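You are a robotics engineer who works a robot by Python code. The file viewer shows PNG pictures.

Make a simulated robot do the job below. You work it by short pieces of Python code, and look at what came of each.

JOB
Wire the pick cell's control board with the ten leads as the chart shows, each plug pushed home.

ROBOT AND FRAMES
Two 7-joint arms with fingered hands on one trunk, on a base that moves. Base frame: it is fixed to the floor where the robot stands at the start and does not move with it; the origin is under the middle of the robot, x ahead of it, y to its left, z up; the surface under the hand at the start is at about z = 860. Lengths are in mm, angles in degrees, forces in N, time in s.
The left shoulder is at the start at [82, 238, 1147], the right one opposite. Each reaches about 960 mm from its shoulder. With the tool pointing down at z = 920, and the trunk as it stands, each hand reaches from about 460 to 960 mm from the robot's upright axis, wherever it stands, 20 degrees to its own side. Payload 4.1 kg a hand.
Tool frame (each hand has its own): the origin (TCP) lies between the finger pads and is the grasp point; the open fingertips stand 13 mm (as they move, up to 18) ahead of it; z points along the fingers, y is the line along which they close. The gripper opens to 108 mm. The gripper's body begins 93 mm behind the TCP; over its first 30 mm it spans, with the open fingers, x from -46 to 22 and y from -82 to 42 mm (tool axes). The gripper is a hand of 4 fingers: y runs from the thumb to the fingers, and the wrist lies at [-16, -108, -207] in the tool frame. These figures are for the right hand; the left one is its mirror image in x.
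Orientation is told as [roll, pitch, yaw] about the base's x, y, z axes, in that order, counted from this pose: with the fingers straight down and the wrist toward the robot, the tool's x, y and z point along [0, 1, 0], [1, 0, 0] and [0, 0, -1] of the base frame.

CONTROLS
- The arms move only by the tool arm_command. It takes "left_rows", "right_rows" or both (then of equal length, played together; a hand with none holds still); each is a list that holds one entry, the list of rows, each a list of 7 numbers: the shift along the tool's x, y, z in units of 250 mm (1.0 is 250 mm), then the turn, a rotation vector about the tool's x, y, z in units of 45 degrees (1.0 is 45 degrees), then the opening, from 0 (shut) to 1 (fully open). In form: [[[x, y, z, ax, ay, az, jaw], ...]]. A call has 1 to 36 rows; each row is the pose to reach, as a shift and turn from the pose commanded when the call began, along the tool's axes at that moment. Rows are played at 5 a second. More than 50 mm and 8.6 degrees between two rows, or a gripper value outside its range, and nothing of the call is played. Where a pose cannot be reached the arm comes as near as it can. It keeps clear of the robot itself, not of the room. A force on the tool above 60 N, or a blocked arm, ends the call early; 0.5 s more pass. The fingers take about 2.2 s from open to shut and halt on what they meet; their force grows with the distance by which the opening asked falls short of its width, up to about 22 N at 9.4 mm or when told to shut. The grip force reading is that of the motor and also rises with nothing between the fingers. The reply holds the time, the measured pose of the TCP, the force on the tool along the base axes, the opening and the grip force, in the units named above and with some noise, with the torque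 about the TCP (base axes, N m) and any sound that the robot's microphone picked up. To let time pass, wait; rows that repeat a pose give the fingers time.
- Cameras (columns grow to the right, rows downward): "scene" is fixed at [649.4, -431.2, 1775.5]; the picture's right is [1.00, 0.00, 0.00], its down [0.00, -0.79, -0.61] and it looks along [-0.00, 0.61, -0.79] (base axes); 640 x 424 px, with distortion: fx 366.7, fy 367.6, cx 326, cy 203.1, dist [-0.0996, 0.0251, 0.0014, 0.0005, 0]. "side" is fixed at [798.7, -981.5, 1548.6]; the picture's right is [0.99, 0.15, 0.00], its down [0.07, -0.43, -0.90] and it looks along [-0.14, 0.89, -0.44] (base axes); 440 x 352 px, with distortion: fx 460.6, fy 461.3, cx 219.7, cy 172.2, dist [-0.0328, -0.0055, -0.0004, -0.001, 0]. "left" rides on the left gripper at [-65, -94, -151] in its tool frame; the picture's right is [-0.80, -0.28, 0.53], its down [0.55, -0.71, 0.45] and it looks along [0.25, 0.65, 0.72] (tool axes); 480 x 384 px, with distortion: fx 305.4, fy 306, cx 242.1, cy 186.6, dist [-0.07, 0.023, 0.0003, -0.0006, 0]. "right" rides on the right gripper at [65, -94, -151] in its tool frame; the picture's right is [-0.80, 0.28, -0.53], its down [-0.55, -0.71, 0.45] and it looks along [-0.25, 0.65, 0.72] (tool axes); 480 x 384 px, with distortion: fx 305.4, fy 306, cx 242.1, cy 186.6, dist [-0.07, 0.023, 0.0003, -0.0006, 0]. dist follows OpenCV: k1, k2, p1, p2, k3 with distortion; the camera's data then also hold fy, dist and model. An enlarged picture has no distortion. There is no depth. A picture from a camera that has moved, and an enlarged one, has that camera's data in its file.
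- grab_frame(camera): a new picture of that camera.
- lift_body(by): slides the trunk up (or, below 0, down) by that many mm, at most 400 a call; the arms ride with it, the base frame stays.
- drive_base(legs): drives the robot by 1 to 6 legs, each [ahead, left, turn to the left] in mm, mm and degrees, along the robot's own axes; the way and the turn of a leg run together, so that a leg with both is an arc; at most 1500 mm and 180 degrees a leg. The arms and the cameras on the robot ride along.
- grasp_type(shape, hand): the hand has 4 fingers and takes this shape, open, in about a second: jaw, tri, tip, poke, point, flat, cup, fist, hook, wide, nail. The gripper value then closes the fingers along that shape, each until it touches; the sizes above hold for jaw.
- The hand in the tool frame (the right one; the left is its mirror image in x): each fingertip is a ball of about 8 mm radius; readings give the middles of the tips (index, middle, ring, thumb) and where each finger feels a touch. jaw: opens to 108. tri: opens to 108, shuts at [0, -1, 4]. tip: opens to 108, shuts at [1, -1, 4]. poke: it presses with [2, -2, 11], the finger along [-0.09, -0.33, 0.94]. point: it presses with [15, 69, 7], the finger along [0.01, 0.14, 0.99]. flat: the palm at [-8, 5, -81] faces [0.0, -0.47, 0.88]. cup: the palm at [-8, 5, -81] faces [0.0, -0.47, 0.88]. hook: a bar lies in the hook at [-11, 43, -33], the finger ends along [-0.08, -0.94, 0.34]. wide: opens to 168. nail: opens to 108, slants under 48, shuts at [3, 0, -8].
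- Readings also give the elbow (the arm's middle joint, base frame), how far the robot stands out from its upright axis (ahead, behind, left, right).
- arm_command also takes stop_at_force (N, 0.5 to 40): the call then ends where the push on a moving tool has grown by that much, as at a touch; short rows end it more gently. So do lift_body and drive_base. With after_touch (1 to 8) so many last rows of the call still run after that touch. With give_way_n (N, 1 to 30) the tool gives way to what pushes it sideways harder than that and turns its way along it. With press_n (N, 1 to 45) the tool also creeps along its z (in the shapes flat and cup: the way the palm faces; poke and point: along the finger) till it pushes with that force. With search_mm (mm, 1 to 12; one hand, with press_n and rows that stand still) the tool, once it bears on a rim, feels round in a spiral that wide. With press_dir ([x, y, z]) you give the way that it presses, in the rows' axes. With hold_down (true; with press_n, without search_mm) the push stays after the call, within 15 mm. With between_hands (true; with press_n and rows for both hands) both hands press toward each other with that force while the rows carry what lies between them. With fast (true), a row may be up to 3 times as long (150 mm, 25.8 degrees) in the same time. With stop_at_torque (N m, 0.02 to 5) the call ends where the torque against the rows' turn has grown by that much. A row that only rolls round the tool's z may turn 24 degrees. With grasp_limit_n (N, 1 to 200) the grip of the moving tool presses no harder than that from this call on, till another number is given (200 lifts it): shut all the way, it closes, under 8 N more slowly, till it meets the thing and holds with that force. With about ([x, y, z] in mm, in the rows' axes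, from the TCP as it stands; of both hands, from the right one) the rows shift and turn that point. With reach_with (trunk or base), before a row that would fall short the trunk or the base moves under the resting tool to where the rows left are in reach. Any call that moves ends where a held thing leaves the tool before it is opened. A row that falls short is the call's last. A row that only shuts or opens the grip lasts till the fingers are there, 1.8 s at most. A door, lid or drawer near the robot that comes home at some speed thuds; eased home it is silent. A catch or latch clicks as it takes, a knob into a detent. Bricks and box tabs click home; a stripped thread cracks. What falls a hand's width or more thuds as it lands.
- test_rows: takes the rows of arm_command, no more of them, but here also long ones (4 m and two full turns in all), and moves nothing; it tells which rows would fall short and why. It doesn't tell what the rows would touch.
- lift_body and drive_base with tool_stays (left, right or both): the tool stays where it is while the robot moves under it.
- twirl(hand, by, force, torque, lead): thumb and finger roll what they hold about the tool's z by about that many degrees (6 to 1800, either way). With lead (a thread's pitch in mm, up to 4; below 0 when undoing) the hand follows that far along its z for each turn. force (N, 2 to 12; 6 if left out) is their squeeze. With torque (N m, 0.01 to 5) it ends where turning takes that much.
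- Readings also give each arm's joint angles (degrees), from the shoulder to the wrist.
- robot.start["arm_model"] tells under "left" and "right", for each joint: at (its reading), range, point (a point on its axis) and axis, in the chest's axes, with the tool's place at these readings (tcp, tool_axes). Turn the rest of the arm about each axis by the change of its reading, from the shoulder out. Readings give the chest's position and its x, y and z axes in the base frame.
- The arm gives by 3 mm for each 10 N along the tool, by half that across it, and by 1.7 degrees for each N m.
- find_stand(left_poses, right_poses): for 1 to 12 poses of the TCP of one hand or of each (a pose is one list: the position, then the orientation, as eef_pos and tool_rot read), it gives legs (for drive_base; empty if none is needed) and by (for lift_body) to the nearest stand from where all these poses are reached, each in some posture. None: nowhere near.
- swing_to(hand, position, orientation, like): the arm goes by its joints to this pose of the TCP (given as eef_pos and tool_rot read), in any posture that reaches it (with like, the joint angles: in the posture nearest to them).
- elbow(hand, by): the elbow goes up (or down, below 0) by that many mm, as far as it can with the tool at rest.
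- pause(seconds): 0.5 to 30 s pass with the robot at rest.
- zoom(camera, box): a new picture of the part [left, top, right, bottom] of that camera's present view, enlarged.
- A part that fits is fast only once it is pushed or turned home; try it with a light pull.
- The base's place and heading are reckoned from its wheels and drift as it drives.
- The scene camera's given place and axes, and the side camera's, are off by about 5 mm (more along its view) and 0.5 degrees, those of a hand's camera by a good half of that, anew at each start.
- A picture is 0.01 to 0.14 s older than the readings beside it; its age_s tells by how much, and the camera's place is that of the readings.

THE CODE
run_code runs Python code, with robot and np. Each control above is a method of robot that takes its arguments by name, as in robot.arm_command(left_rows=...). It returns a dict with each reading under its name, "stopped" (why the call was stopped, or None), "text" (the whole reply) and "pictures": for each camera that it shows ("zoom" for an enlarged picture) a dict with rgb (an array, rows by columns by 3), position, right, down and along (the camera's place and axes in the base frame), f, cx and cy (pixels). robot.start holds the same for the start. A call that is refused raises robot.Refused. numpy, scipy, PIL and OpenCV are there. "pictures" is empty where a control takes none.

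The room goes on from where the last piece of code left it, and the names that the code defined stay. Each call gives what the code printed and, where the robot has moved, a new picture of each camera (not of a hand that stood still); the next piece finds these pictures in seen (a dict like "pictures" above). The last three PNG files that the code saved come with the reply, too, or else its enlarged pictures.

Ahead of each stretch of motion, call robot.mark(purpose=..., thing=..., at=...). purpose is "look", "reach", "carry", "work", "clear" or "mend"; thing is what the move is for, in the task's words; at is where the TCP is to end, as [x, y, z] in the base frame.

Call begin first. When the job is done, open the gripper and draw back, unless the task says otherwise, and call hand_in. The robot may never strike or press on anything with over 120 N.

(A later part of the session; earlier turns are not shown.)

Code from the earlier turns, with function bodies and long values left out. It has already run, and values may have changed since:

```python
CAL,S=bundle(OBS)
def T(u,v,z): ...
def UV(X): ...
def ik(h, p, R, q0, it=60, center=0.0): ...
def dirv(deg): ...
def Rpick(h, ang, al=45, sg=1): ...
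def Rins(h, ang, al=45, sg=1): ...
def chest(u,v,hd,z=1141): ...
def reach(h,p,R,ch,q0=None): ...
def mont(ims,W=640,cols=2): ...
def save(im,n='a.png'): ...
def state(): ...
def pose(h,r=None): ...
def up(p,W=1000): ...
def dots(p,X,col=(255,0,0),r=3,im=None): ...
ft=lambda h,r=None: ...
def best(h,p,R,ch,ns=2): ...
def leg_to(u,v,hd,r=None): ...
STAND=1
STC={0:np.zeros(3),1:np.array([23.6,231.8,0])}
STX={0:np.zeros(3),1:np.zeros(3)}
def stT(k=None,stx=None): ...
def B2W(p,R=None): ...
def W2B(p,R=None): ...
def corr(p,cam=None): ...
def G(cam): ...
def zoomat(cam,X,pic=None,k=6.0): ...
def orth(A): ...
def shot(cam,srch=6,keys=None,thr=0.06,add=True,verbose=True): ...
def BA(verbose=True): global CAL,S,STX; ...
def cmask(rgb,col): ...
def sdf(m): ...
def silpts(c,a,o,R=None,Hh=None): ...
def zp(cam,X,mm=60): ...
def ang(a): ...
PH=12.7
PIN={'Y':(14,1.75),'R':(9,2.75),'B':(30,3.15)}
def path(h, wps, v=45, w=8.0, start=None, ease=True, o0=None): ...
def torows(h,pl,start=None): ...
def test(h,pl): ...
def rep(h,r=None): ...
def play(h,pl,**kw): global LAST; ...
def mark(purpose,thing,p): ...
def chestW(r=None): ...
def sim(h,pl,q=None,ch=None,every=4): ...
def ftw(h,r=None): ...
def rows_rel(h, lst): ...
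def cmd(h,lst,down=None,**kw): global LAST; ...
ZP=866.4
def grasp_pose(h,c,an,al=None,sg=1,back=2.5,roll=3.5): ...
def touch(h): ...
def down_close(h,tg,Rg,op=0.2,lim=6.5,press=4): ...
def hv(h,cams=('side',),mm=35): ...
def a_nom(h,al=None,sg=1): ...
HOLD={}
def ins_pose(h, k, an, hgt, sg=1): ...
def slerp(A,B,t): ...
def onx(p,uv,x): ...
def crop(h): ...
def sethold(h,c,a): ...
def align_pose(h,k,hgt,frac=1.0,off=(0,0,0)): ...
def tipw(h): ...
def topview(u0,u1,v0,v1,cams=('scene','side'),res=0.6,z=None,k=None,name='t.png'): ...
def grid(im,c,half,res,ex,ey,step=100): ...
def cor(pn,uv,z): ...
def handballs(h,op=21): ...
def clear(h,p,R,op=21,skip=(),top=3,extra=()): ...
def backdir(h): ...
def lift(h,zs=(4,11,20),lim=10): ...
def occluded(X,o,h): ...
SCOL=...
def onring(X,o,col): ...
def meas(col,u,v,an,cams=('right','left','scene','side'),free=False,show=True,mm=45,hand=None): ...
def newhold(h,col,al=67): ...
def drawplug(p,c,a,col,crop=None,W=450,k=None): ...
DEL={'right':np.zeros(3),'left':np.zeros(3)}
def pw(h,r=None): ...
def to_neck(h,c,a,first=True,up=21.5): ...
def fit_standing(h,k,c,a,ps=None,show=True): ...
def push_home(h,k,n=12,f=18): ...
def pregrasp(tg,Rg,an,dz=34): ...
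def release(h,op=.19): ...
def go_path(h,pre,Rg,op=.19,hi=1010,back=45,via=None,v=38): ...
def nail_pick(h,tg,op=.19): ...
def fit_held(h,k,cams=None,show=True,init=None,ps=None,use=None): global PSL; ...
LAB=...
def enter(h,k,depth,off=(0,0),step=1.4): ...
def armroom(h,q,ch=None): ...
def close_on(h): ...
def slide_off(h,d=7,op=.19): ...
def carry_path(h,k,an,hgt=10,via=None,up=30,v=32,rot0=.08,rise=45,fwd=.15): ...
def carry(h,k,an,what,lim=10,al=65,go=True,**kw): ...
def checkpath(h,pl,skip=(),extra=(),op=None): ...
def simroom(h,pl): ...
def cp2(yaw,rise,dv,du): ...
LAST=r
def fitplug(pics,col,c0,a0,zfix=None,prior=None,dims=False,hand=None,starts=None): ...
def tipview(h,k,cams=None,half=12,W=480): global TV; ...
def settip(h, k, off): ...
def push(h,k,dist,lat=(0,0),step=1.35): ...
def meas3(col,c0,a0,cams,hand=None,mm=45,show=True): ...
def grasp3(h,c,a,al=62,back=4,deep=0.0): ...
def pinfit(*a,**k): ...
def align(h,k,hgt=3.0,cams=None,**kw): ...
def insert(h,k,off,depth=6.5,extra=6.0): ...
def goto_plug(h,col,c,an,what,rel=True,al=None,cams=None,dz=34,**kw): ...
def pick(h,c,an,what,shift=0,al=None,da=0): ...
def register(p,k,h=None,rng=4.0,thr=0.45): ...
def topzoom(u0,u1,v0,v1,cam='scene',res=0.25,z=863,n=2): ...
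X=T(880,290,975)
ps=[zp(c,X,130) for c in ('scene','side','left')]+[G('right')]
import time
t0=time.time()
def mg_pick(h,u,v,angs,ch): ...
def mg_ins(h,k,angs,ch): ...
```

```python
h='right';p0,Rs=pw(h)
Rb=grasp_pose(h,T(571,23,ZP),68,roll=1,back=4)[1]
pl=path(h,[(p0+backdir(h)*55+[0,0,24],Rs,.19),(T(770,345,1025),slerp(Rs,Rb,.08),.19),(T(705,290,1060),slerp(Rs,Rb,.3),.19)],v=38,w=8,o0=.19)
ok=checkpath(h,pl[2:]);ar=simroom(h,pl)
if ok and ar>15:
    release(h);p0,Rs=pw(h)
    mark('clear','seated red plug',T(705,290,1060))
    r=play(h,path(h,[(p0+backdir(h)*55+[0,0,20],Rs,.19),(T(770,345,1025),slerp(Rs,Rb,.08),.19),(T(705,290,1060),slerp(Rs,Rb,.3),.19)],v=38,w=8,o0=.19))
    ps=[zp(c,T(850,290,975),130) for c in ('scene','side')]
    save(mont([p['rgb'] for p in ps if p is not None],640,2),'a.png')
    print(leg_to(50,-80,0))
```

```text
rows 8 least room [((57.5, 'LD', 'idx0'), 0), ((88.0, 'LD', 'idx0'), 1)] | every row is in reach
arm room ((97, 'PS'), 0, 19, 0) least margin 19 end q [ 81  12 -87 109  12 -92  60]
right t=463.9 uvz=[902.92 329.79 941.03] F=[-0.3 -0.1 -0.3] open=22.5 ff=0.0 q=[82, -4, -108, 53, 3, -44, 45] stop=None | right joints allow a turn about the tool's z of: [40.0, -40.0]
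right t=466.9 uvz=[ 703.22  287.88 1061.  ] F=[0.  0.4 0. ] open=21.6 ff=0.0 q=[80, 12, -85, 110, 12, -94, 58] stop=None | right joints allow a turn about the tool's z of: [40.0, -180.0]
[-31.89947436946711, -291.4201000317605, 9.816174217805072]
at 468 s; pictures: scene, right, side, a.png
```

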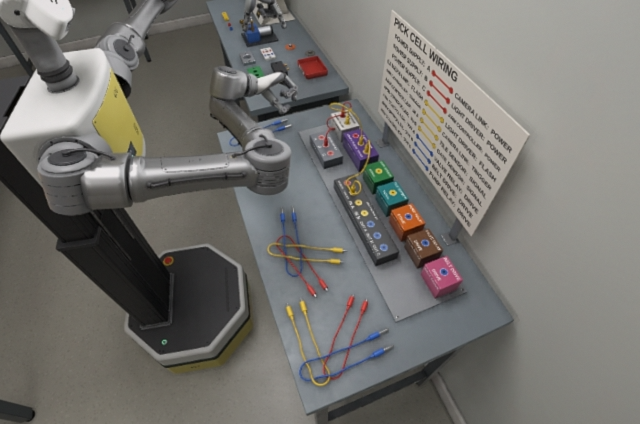

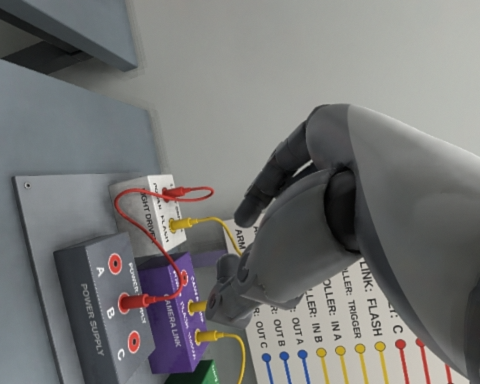

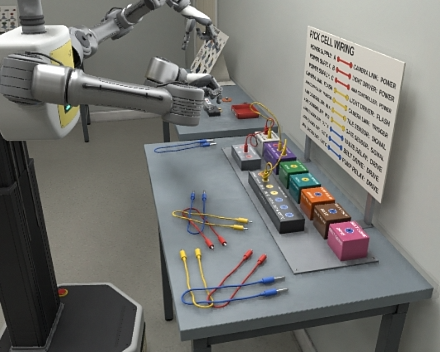

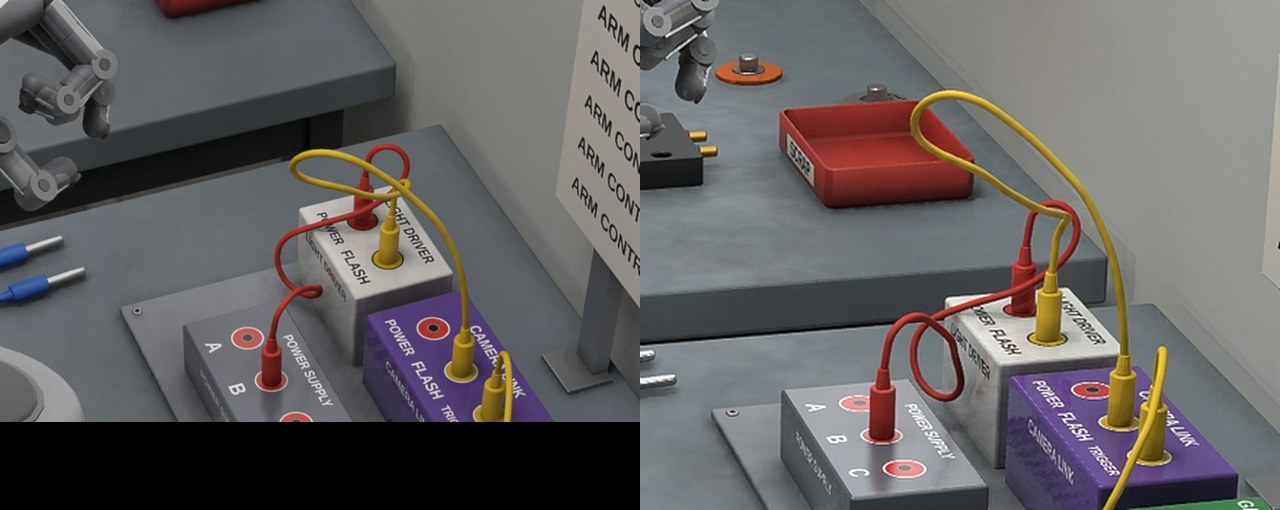

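```python
print(STAND,STC,STX)
mark('reach','blue lead',T(600,190,1060))
r=robot.drive_base(legs=[leg_to(50,-80,0)]);LAST=r;print(r['text'])
x,y,th=r['robot x, y, heading'];STAND=2;STC[2]=np.array([x,y,0.]);STX[2]=STX[1].copy()
DEL['right']=np.zeros(3);DEL['left']=np.zeros(3)
shot('right',10);shot('left',10);BA();rep('right');rep('left')
```

```text
1 {0: array([0., 0., 0.]), 1: array([ 23.6, 231.8,   0. ])} {0: array([0., 0., 0.]), 1: array([0.53, 1.59, 0.19])}
t: 471.2
left_eef_pos: [423.4, 489.5, 1220.5]
left_tool_rot: [0.1, 0.3, 21.0]
left_ft_force: [-0.3, 0.0, -0.1]
left_torque: [0.03, -0.01, -0.02]
left_opening: 100.4
left_finger_force: 0.0
left_shape: tip
left_fingertips: [[-0.6, 60.9, 2.7], [8.6, -3.6, -49.9], [27.2, -8.1, -60.4], [6.5, -60.3, 2.4]]
left_joint angles: [34.4, 87.9, -3.7, 133.8, 80.6, -88.4, 53.5]
left_elbow: [27.1, 576.7, 1276.3]
right_eef_pos: [542.7, 318.4, 1060.1]
right_tool_rot: [-37.9, -16.3, 70.8]
right_ft_force: [0.5, 0.4, -0.2]
right_torque: [0.0, -0.02, -0.01]
right_opening: 21.6
right_finger_force: 0.0
right_shape: nail
right_fingertips: [[1.8, 18.2, -7.8], [-9.3, -3.6, -50.9], [-27.3, -6.8, -59.2], [0.2, -18.9, -8.8]]
right_joint angles: [79.4, 11.9, -84.8, 110.2, 11.4, -93.8, 58.0]
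right_elbow: [574.9, -67.6, 1185.7]
trunk travel left (down, up): [-757.0, 183.0]
robot x, y, heading: [74.0, -55.7, 20.5]
stands out: [596.0, 289.0, 684.0, 306.0]
chest position: [78.8, -54.2, 1250.1]
chest axes: [[0.9342, 0.3568, -0.0034], [-0.3568, 0.9342, -0.0013], [0.0027, 0.0025, 1.0]]
Traceback (most recent call last):
  File "code108", line 7, in <module>
    shot('right',10);shot('left',10);BA();rep('right');rep('left')
    ~~~~^^^^^^^^^^^^
  File "code16", line 37, in shot
    dist=np.linalg.norm(S[k]-g['position'])
                        ~^^^
KeyError: 'release'
at 472 s; pictures: scene, right, left, side
```

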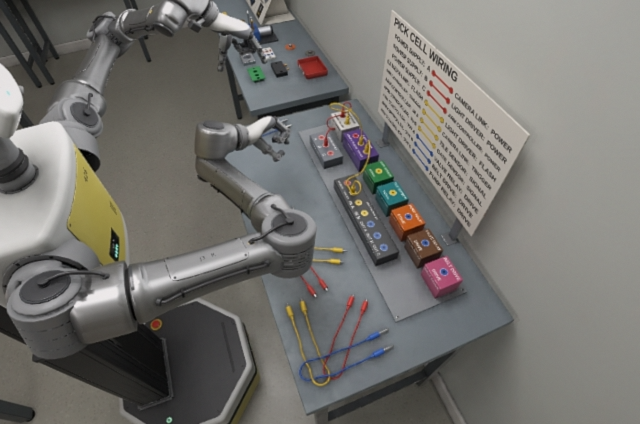

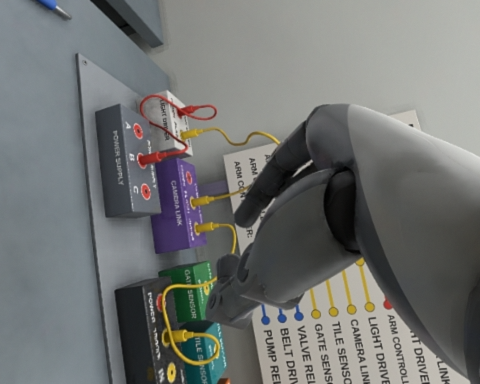

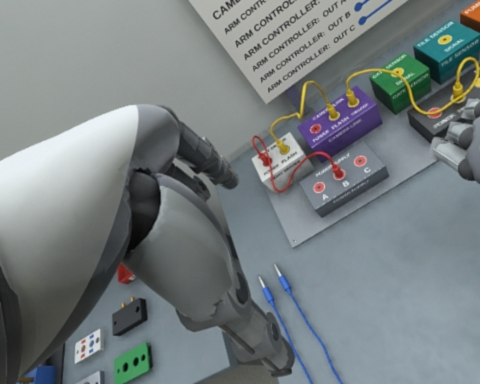

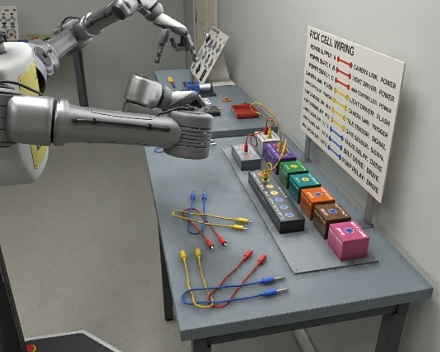

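```python
names=list(S.keys());print(names)
S_old={k:v.copy() for k,v in S.items()}
shot('right',12);shot('left',12);BA();rep('right');rep('left')
print({k:np.round(UV(S[k]-S_old[k]),1).tolist() for k in('PS_A','BELT')})
shot('right',4,add=False);shot('left',4,add=False)
```

```text
['PS_A', 'PS_B', 'PS_C', 'LD_P', 'LD_F', 'CL_P', 'CL_F', 'CL_T', 'GATE', 'TILE', 'PUMP', 'VALVE', 'BELT', 'AC_P', 'AC_T', 'IN_A', 'IN_B', 'OUT_A', 'OUT_B', 'OUT_C']
right {'PS_A': (-1.2, -4.2), 'PS_C': (-0.9, -3.8), 'CL_P': (-1.1, -4.2)}
left {'PS_A': (0.6, -3.6), 'PS_C': (0.1, -3.6), 'CL_P': (0.2, -4.3), 'TILE': (-1.1, -4.6)}
rms 0.43 z [906.18 926.17] 0.33764910970203527 pitch 42.022
scene [ 2.55 -6.36  1.54 -0.05  0.26 -0.07] [1.61 1.41 1.98 0.07 0.08 0.09]
side [-0.59  0.23  4.05  0.09 -0.11  0.01] [2.06 1.35 2.77 0.05 0.08 0.1 ]
left [-2.58 -1.11 -3.2  -0.07  0.02 -0.16] [1.07 0.81 0.85 0.09 0.09 0.07]
right [ 3.47  2.41 -3.17  0.02  0.11 -0.31] [0.69 0.71 0.67 0.06 0.06 0.07]
stand [2.2  2.06 0.48] [0.95 1.15 0.08]
last shot noise [ 0.1   0.05  0.03 -0.03  0.   -0.01]
right t=471.2 uvz=[ 622.79  104.14 1060.1 ] F=[ 0.5  0.4 -0.2] open=21.6 ff=0.0 q=[79, 12, -85, 110, 11, -94, 58] stop=None | 
left t=471.2 uvz=[ 572.51  306.58 1220.5 ] F=[-0.3  0.  -0.1] open=100.4 ff=0.0 q=[34, 88, -4, 134, 81, -88, 54] stop=None | 
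{'PS_A': [0.1, -0.2, -0.0], 'BELT': [0.1, -0.4, -0.1]}
right {'PS_A': (-0.5, -0.2), 'PS_C': (-0.1, -0.0), 'CL_P': (-0.0, 0.1)}
left {'PS_A': (0.4, -0.0), 'PS_C': (0.3, -0.0), 'CL_P': (0.5, -0.1), 'TILE': (0.3, -0.3)}
at 485 s; pictures: 840_zoom.png, 841_zoom.png, 842_zoom.png
```

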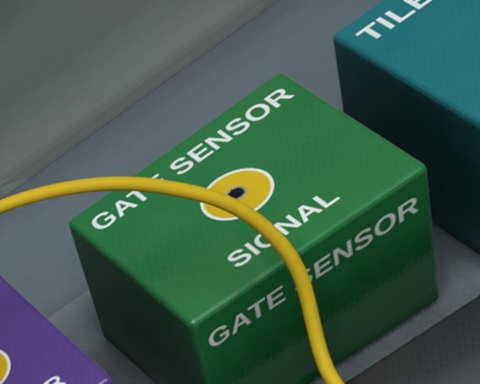

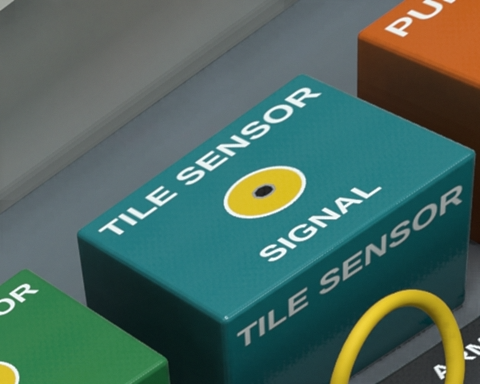

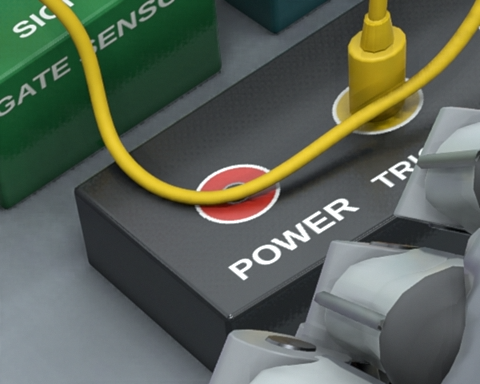

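```python
def approach(h,col,c,an,what,wps=(),da=0,dz=34,al=None,cams=None,go=True,v=38):
    tg,Rg=grasp_pose(h,c,an+da,al=al,roll=1.0,back=4);pre=pregrasp(tg,Rg,an+da,dz);p0,Rs=pw(h)
    w=[(T(*x[:3]),slerp(Rs,Rg,x[3]),.19) for x in wps];lastp=w[-1][0] if w else p0
    pl=path(h,w+[(pre+[0,0,30]+(lastp-pre)*[.1,.1,0],slerp(Rs,Rg,.96),.19),(pre,Rg,.19)],v=v,w=8)
    ok=checkpath(h,pl);ar=simroom(h,pl)
    if not(go and ok and ar>15): print('NOT MOVED');return c,an
    mark('reach',what,pre);r=play(h,pl);print('arm',armroom(h,LAST[h+'_joint angles']))
    return meas(col,*UV(c)[:2],an,cams=cams or (h,'scene','side'),hand=h)
c,an=meas('B',571,23,78,cams=('scene','side','left'),show=False)
c,an=approach('right','B',c,an,'blue lead, first plug')
```

```text
plug [568.6   16.33 866.4 ] ang 77.3 az 0.00 {'side': '39/52'}
rows 13 least room [((38.7, 'table', 'th1'), 12), ((48.4, 'table', 'th1'), 11)] | every row is in reach
arm room ((63, 'table'), 10, 21, 0) least margin 14 end q [ 34  20 -67 121   0 -89 105]
right t=491.5 uvz=[563.17  -9.13 896.  ] F=[-0.5 -0.3  0.7] open=21.6 ff=0.0 q=[34, 20, -67, 121, 0, -89, 105] stop=None | right joints allow a turn about the tool's z of: [40.0, -360.0]
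arm ((67, 'table'), array([ 358., -403.,  953.]))
plug [570.41  18.5  866.43] ang 79.6 az -0.00 {'right': '44/47', 'side': '7/28'}
at 493 s; pictures: scene, right, side, m.png
```

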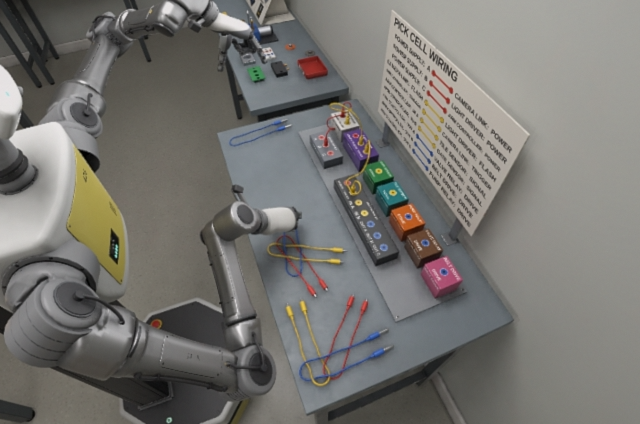

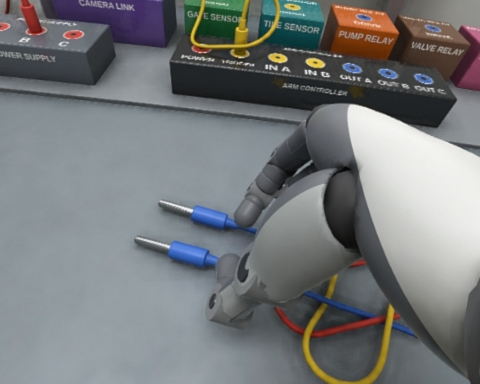

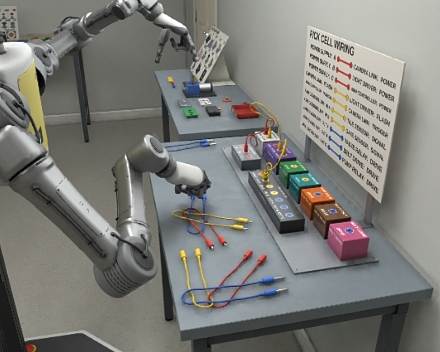

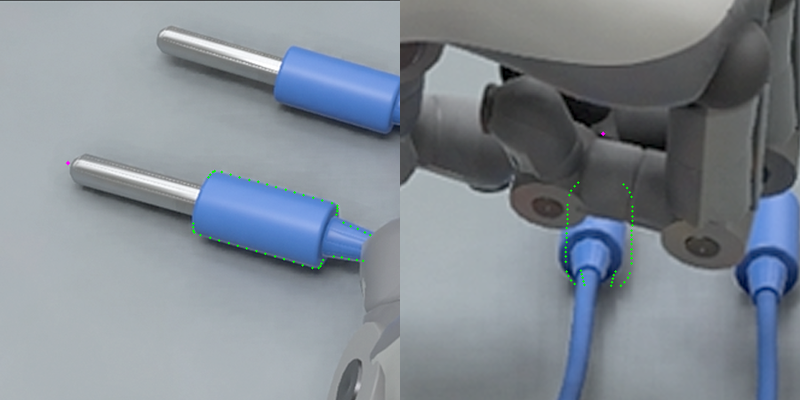

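```python
print(PIN,PH)
ok=pick('right',c,an,'blue lead, first plug',shift=6.5);print(ok)
hv('right')
```

```text
{'Y': (14, 1.75), 'R': (10, 2.75), 'B': (30, 3.15)} 12.7
room [(4.8, 'table', 'th1'), (129.9, 'plate', 'idx2'), (146.1, 'AC', 'idx2')]
right t=494.8 uvz=[562.54  16.91 865.8 ] F=[0.1 0.2 1. ] open=21.6 ff=0.0 q=[34, 18, -70, 115, -2, -84, 105] stop=None | right joints allow a turn about the tool's z of: [70.0, -360.0]
err [ 1.35  0.95 -2.64]
right t=496.1 uvz=[564.13  17.16 865.4 ] F=[ 0.3 -0.2  4.8] open=21.2 ff=0.0 q=[34, 18, -70, 115, -2, -84, 105] stop=None | left_mean force: [-0.17, -0.34, -0.45] ; right_mean force: [-0.41, -0.65, 5.01] ; right_touch: [[-2.8, 37.5, -13.4], -, -, -] ; right joints allow a turn about the tool's z of: [40.0, -360.0]
tips [2.0, 18.4, -8.2] [0.2, -18.9, -8.8] touch [[-2.8, 37.5, -13.4], None, None, None]
err [-0.25  0.71 -2.24]
NOT DOWN
False
at 497 s; pictures: scene, right, side, h.png
```

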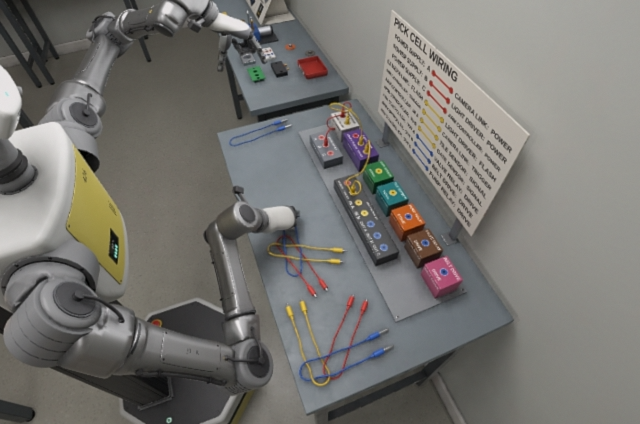

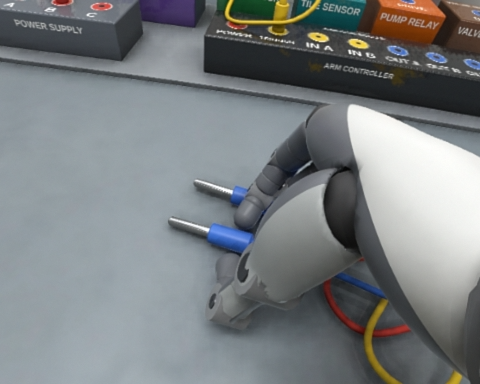

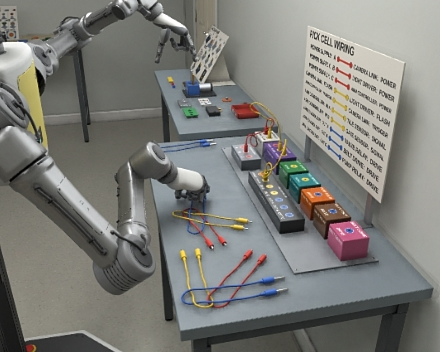

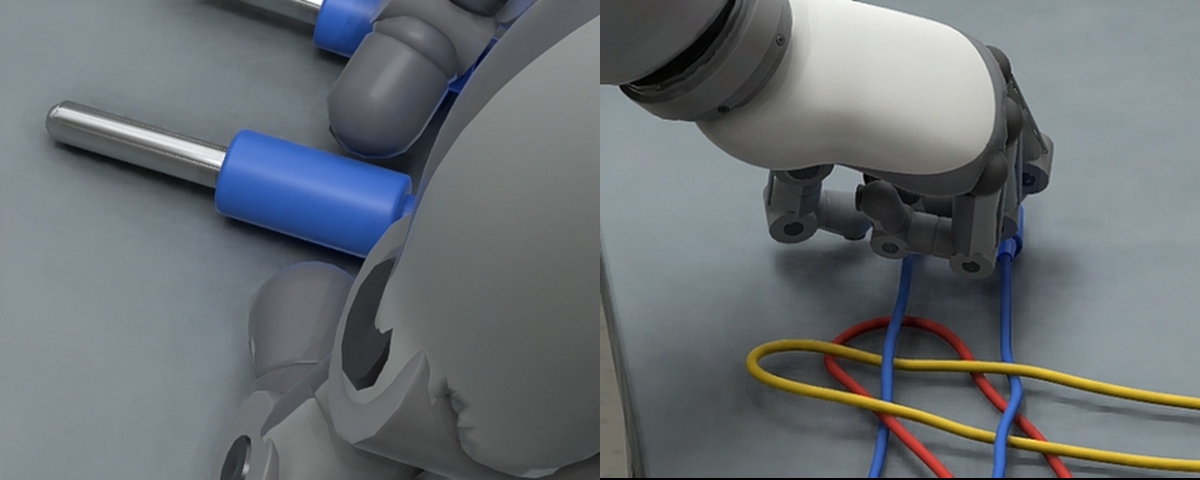

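```python
ok=slide_off('right',5);print(ok)
if ok: ok=close_on('right')
hv('right')
```

```text
right t=500.6 uvz=[559.89  17.82 863.5 ] F=[ 0.  -0.1  3.5] open=21.4 ff=0.1 q=[33, 18, -70, 115, -2, -84, 105] stop=None | right_touch: [[-2.5, 37.9, -17.4], -, -, -] ; right joints allow a turn about the tool's z of: [40.0, -360.0]
tips [2.0, 18.4, -8.2] [0.2, -18.9, -8.8] touch [[-2.5, 37.9, -17.4], None, None, None]
False
at 502 s; pictures: scene, right, side, h.png
```

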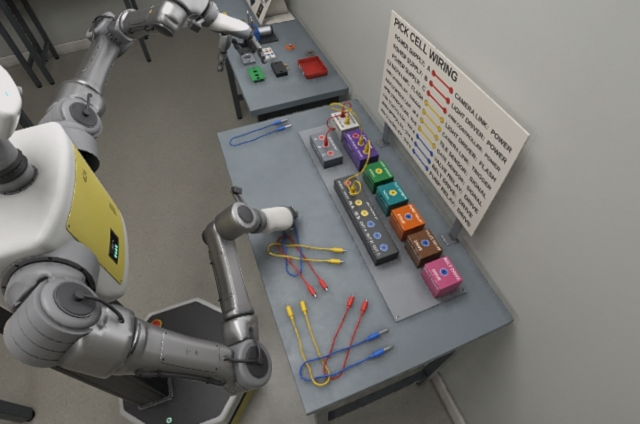

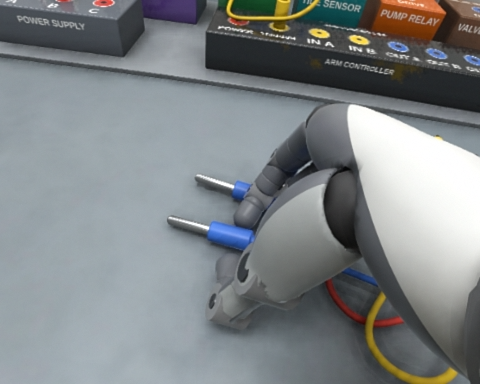

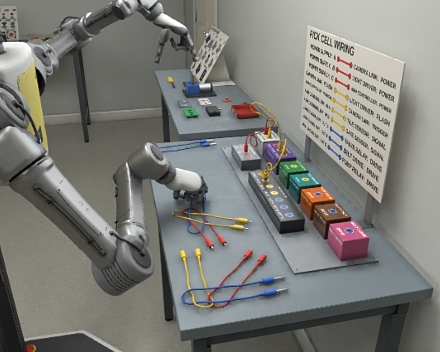

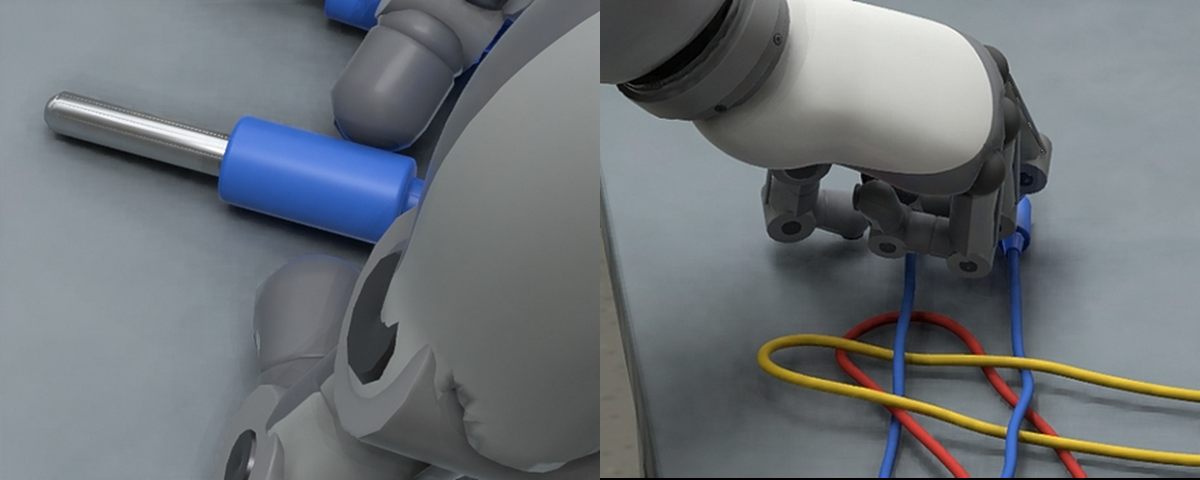

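```python
ok=close_on('right');print(ok)
hv('right')
if ok: carry('right','PUMP',-15,'blue lead',al=63,go=False,via=(730,-70))
```

```text
right t=505.5 uvz=[560.44  18.15 860.5 ] F=[ 1.  -1.1  3.8] open=8.5 ff=5.2 q=[33, 18, -70, 115, -2, -84, 105] stop=None | right_touch: [[1.7, 5.9, -6.2], -, -, [0.8, -6.0, -6.8]] ; right joints allow a turn about the tool's z of: [50.0, -360.0]
tips [2.8, 11.0, -7.3] [1.6, -11.8, -9.3] touch [[1.7, 5.9, -6.2], None, None, [0.8, -6.0, -6.8]]
True
rows 17 least room [((45.2, 'table', 'th1'), 0), ((48.0, 'PUMP', 'th0'), 16)] | every row is in reach
arm room ((62, 'table'), 2, 28, 0) least margin 26 end q [ 66  38 -85  75 -16 -24  36]
NOT MOVED
at 507 s; pictures: scene, right, side, h.png
```

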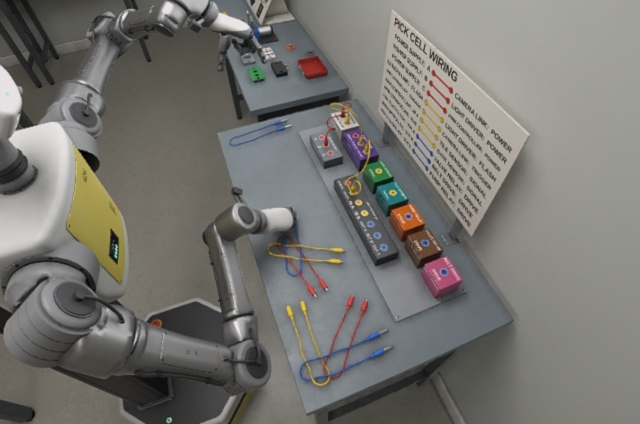

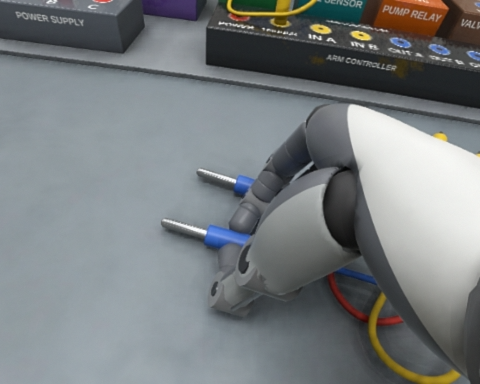

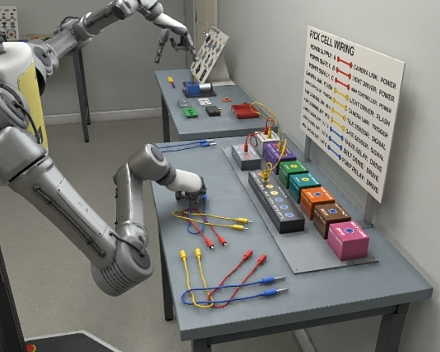

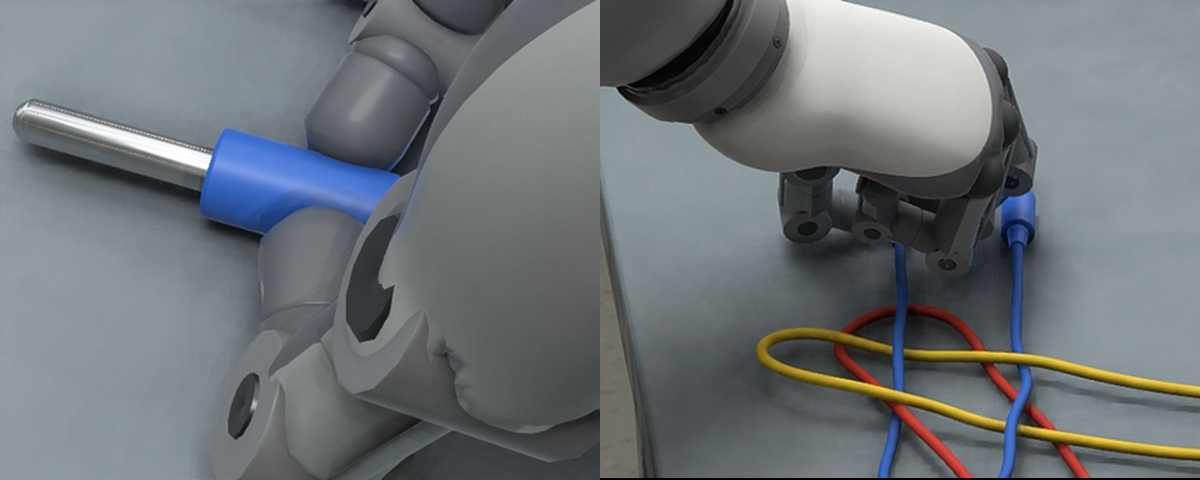

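```python
h='right';newhold(h,'B',63)
pl,ph=carry_path(h,'PUMP',-15,via=(720,-115),up=25,v=28)
ok=checkpath(h,pl[3:],op=11);ar=simroom(h,pl)
i=next(j for j,x in enumerate(pl) if UV(x[0])[0]>745);print(i,len(pl),UV(pl[i][0]))
if ok and ar>15:
    mark('carry','blue lead to '+LAB['PUMP'],ph);r=play(h,pl[:i+1],grasp_limit_n=10);touch(h);REST=pl[i+1:]
    ps=[zp(c,T(640,-110,890),190) for c in ('scene','side')]
    save(mont([p['rgb'] for p in ps if p is not None],700,2),'a.png')
```

```text
rows 17 least room [((41.9, 'table', 'th1'), 0), ((48.0, 'PUMP', 'th0'), 16)] | every row is in reach
arm room ((62, 'table'), 2, 27, 0) least margin 23 end q [ 65  38 -84  75 -16 -24  34]
12 20 [ 749.54 -124.36 1005.38]
right t=512.8 uvz=[ 749.07 -123.52 1004.2 ] F=[0.6 0.  0.4] open=6.3 ff=9.8 q=[62, 43, -77, 112, 5, -63, 54] stop=None | right_touch: [[2.0, 6.1, -5.9], -, -, [1.1, -5.9, -6.1]] ; right joints allow a turn about the tool's z of: [120.0, -70.0]
tips [3.0, 10.4, -6.8] [2.4, -11.1, -8.7] touch [[2.0, 6.1, -5.9], None, None, [1.1, -5.9, -6.1]]
at 514 s; pictures: scene, right, side, a.png
```

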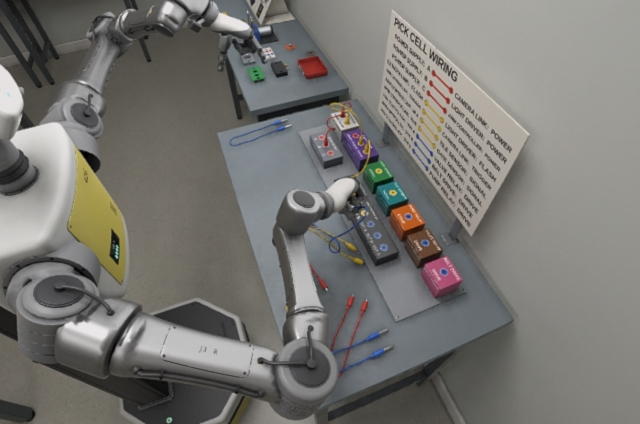

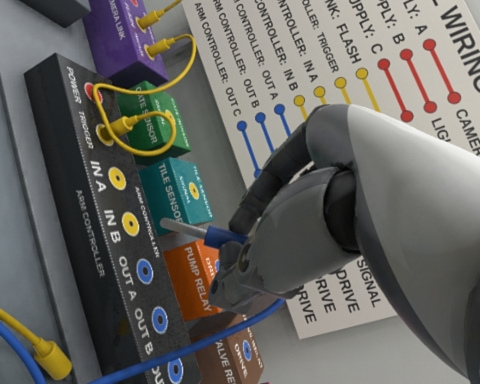

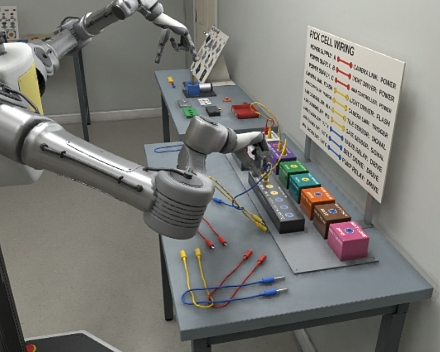

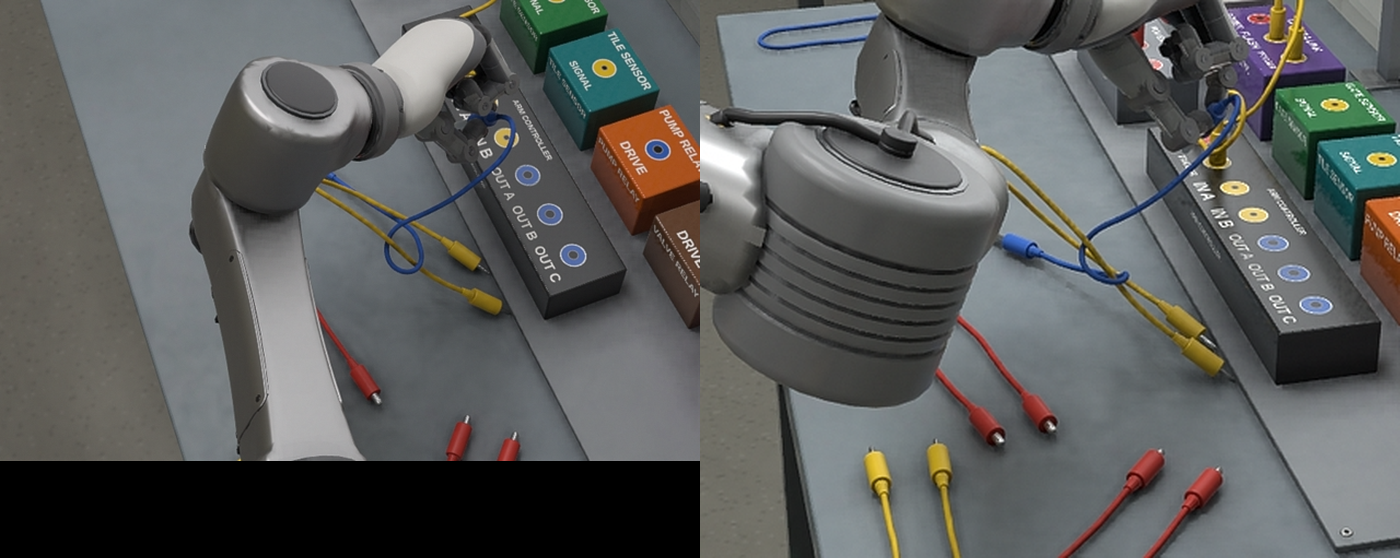

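```python
ps=[zp(c,T(660,-150,880),90) for c in ('scene','side')]
g=G('left')
ps2=[zp('left',T(640,-80,880),160),zp('right',T(690,-170,880),70)]
print([p is None for p in ps2])
save(mont([p['rgb'] for p in ps+ps2 if p is not None]+([g['rgb']] if ps2[0] is None else []),700,2),'a.png')
```

```text
[True, True]
at 518 s; pictures: a.png
```

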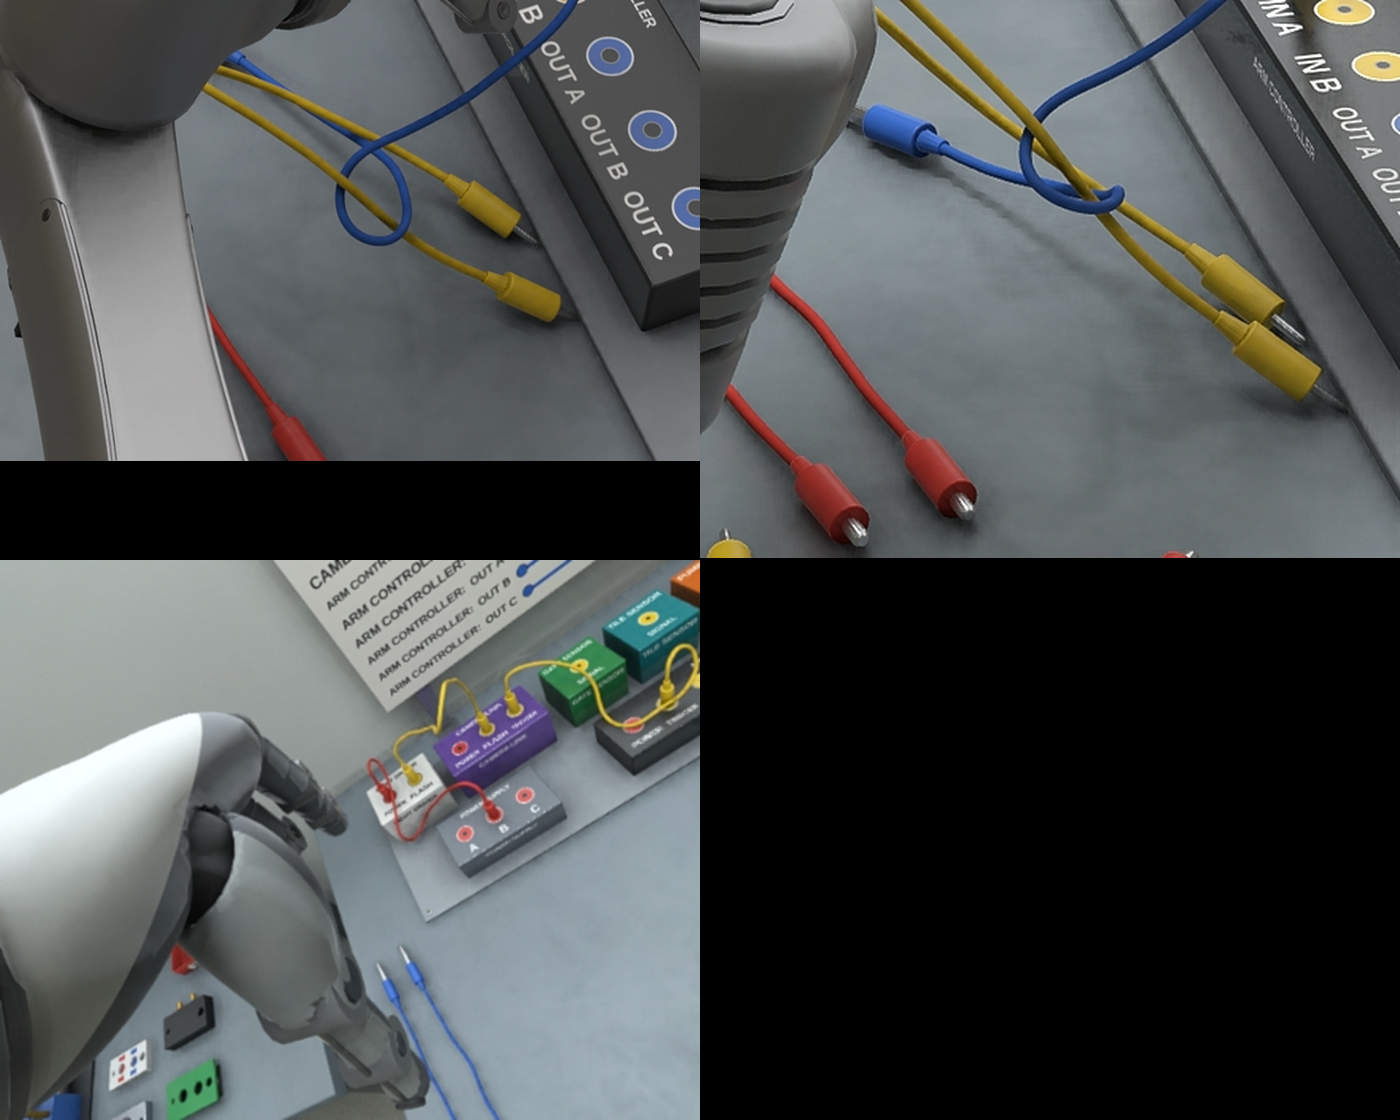

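```python
h='right';k='OUT_C'
ph,Ri=ins_pose(h,k,-15,10);p0,Rs=pw(h)
pl=path(h,[(ph+[0,0,18]+(p0-ph)*[.2,.2,0],slerp(Rs,Ri,.85)),(ph,Ri)],v=22,w=7.5,o0=0)
ok=checkpath(h,pl,op=11);ar=simroom(h,pl)
if ok and ar>15:
    mark('carry','blue lead to '+LAB[k],ph);r=play(h,pl,grasp_limit_n=10);touch(h)
    c,a=fit_held(h,k)
    ps=[zp(cm,T(690,-170,890),150) for cm in ('scene','side')]
    save(mont([p['rgb'] for p in ps if p is not None],700,2),'a.png')
```

```text
rows 8 least room [((48.1, 'AC', 'th0'), 7), ((52.5, 'AC', 'th0'), 6)] | every row is in reach
arm room ((132, 'table'), 7, 46, 0) least margin 33 end q [ 58  52 -85  98 -24 -34  38]
right t=521.7 uvz=[ 800.61 -206.52  962.  ] F=[-0.4 -0.4 -0.2] open=6.4 ff=10.1 q=[58, 52, -85, 99, -24, -34, 38] stop=None | right_touch: [[1.5, 5.7, -6.3], -, -, [0.9, -7.0, -4.6]] ; right joints allow a turn about the tool's z of: [180.0, -70.0]
tips [3.0, 10.4, -6.8] [2.4, -11.1, -8.7] touch [[1.5, 5.7, -6.3], None, None, [0.9, -7.0, -4.6]]
reg [ 0.1 -1.2 -0.7] 0.02 held c [ 4.76 -1.39 -2.35] al 61.4 ay 0.0 tilt uv [2.67 4.19] ['19/31', '16/39', '13/25'] ['right -0.9(17)', 'side -2.3(0)'] TIP [3.83 3.16 9.28]
at 526 s; pictures: scene, right, side, m.png, a.png
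```

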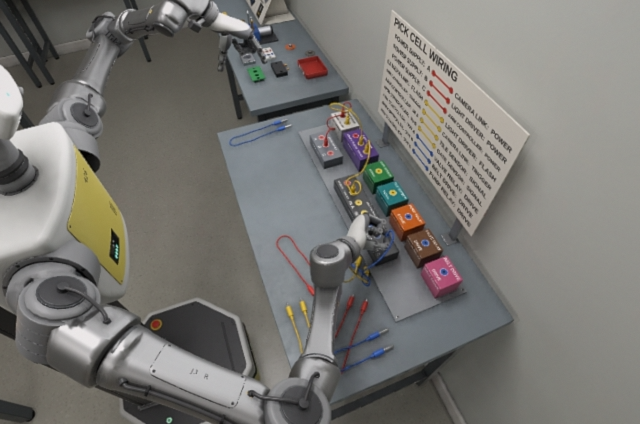

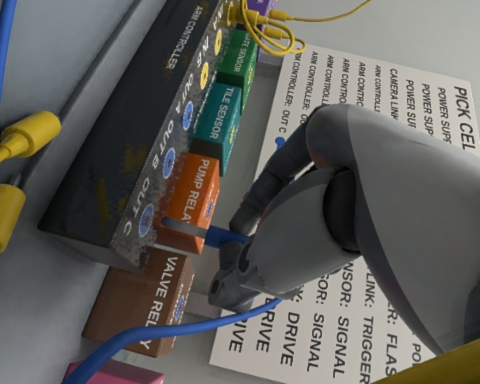

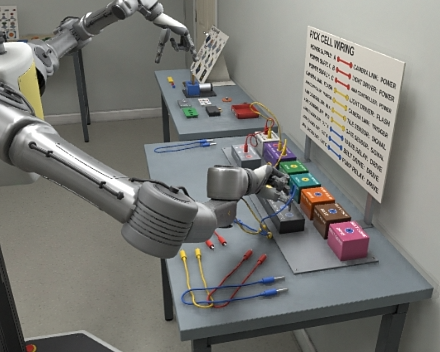

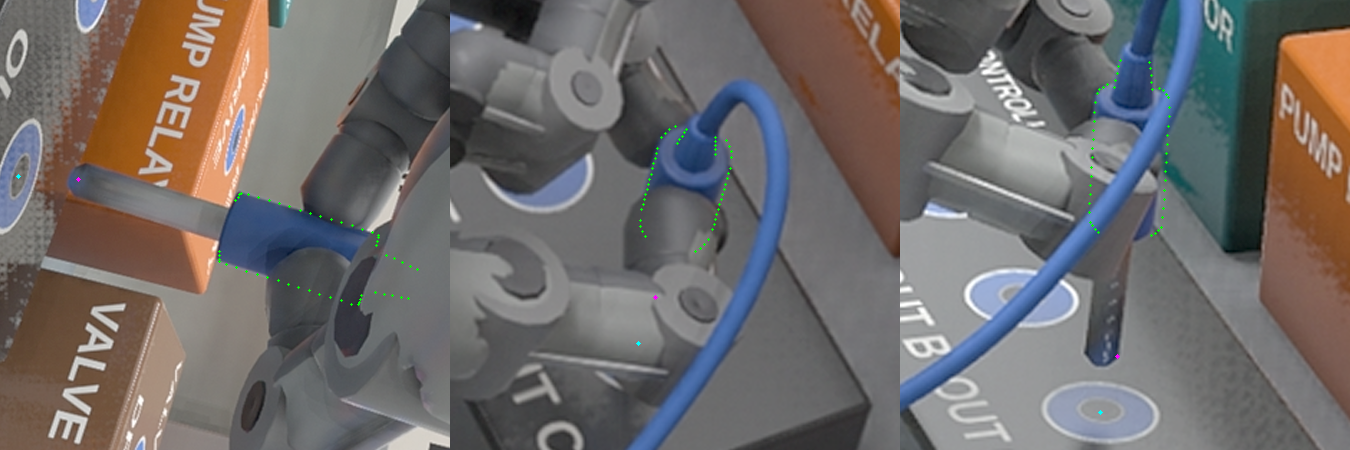

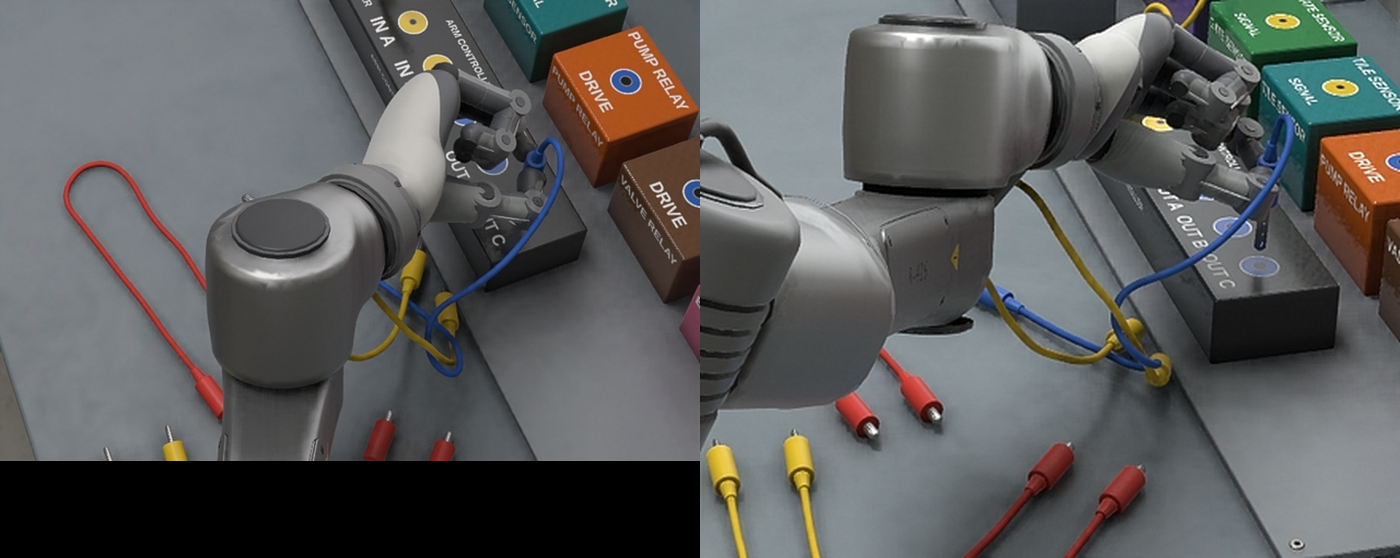

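```python
p0,Rs=pw('right');camp=p0+Rs@np.array([65,-94,-151.]);print('cam',UV(camp),'wrist',UV(p0+Rs@np.array([-16,-108,-207.])))
ps=[zp(cm,T(680,-220,910),85) for cm in ('scene','side')]
g=G('right');gl=G('left')
save(mont([(255*(p['rgb']/255.)**.75).astype(np.uint8) for p in ps+[g,gl]],700,2),'a.png')
```

```text
cam [ 617.91 -257.12  964.47] wrist [ 599.77 -275.02 1060.61]
at 529 s; pictures: a.png
```

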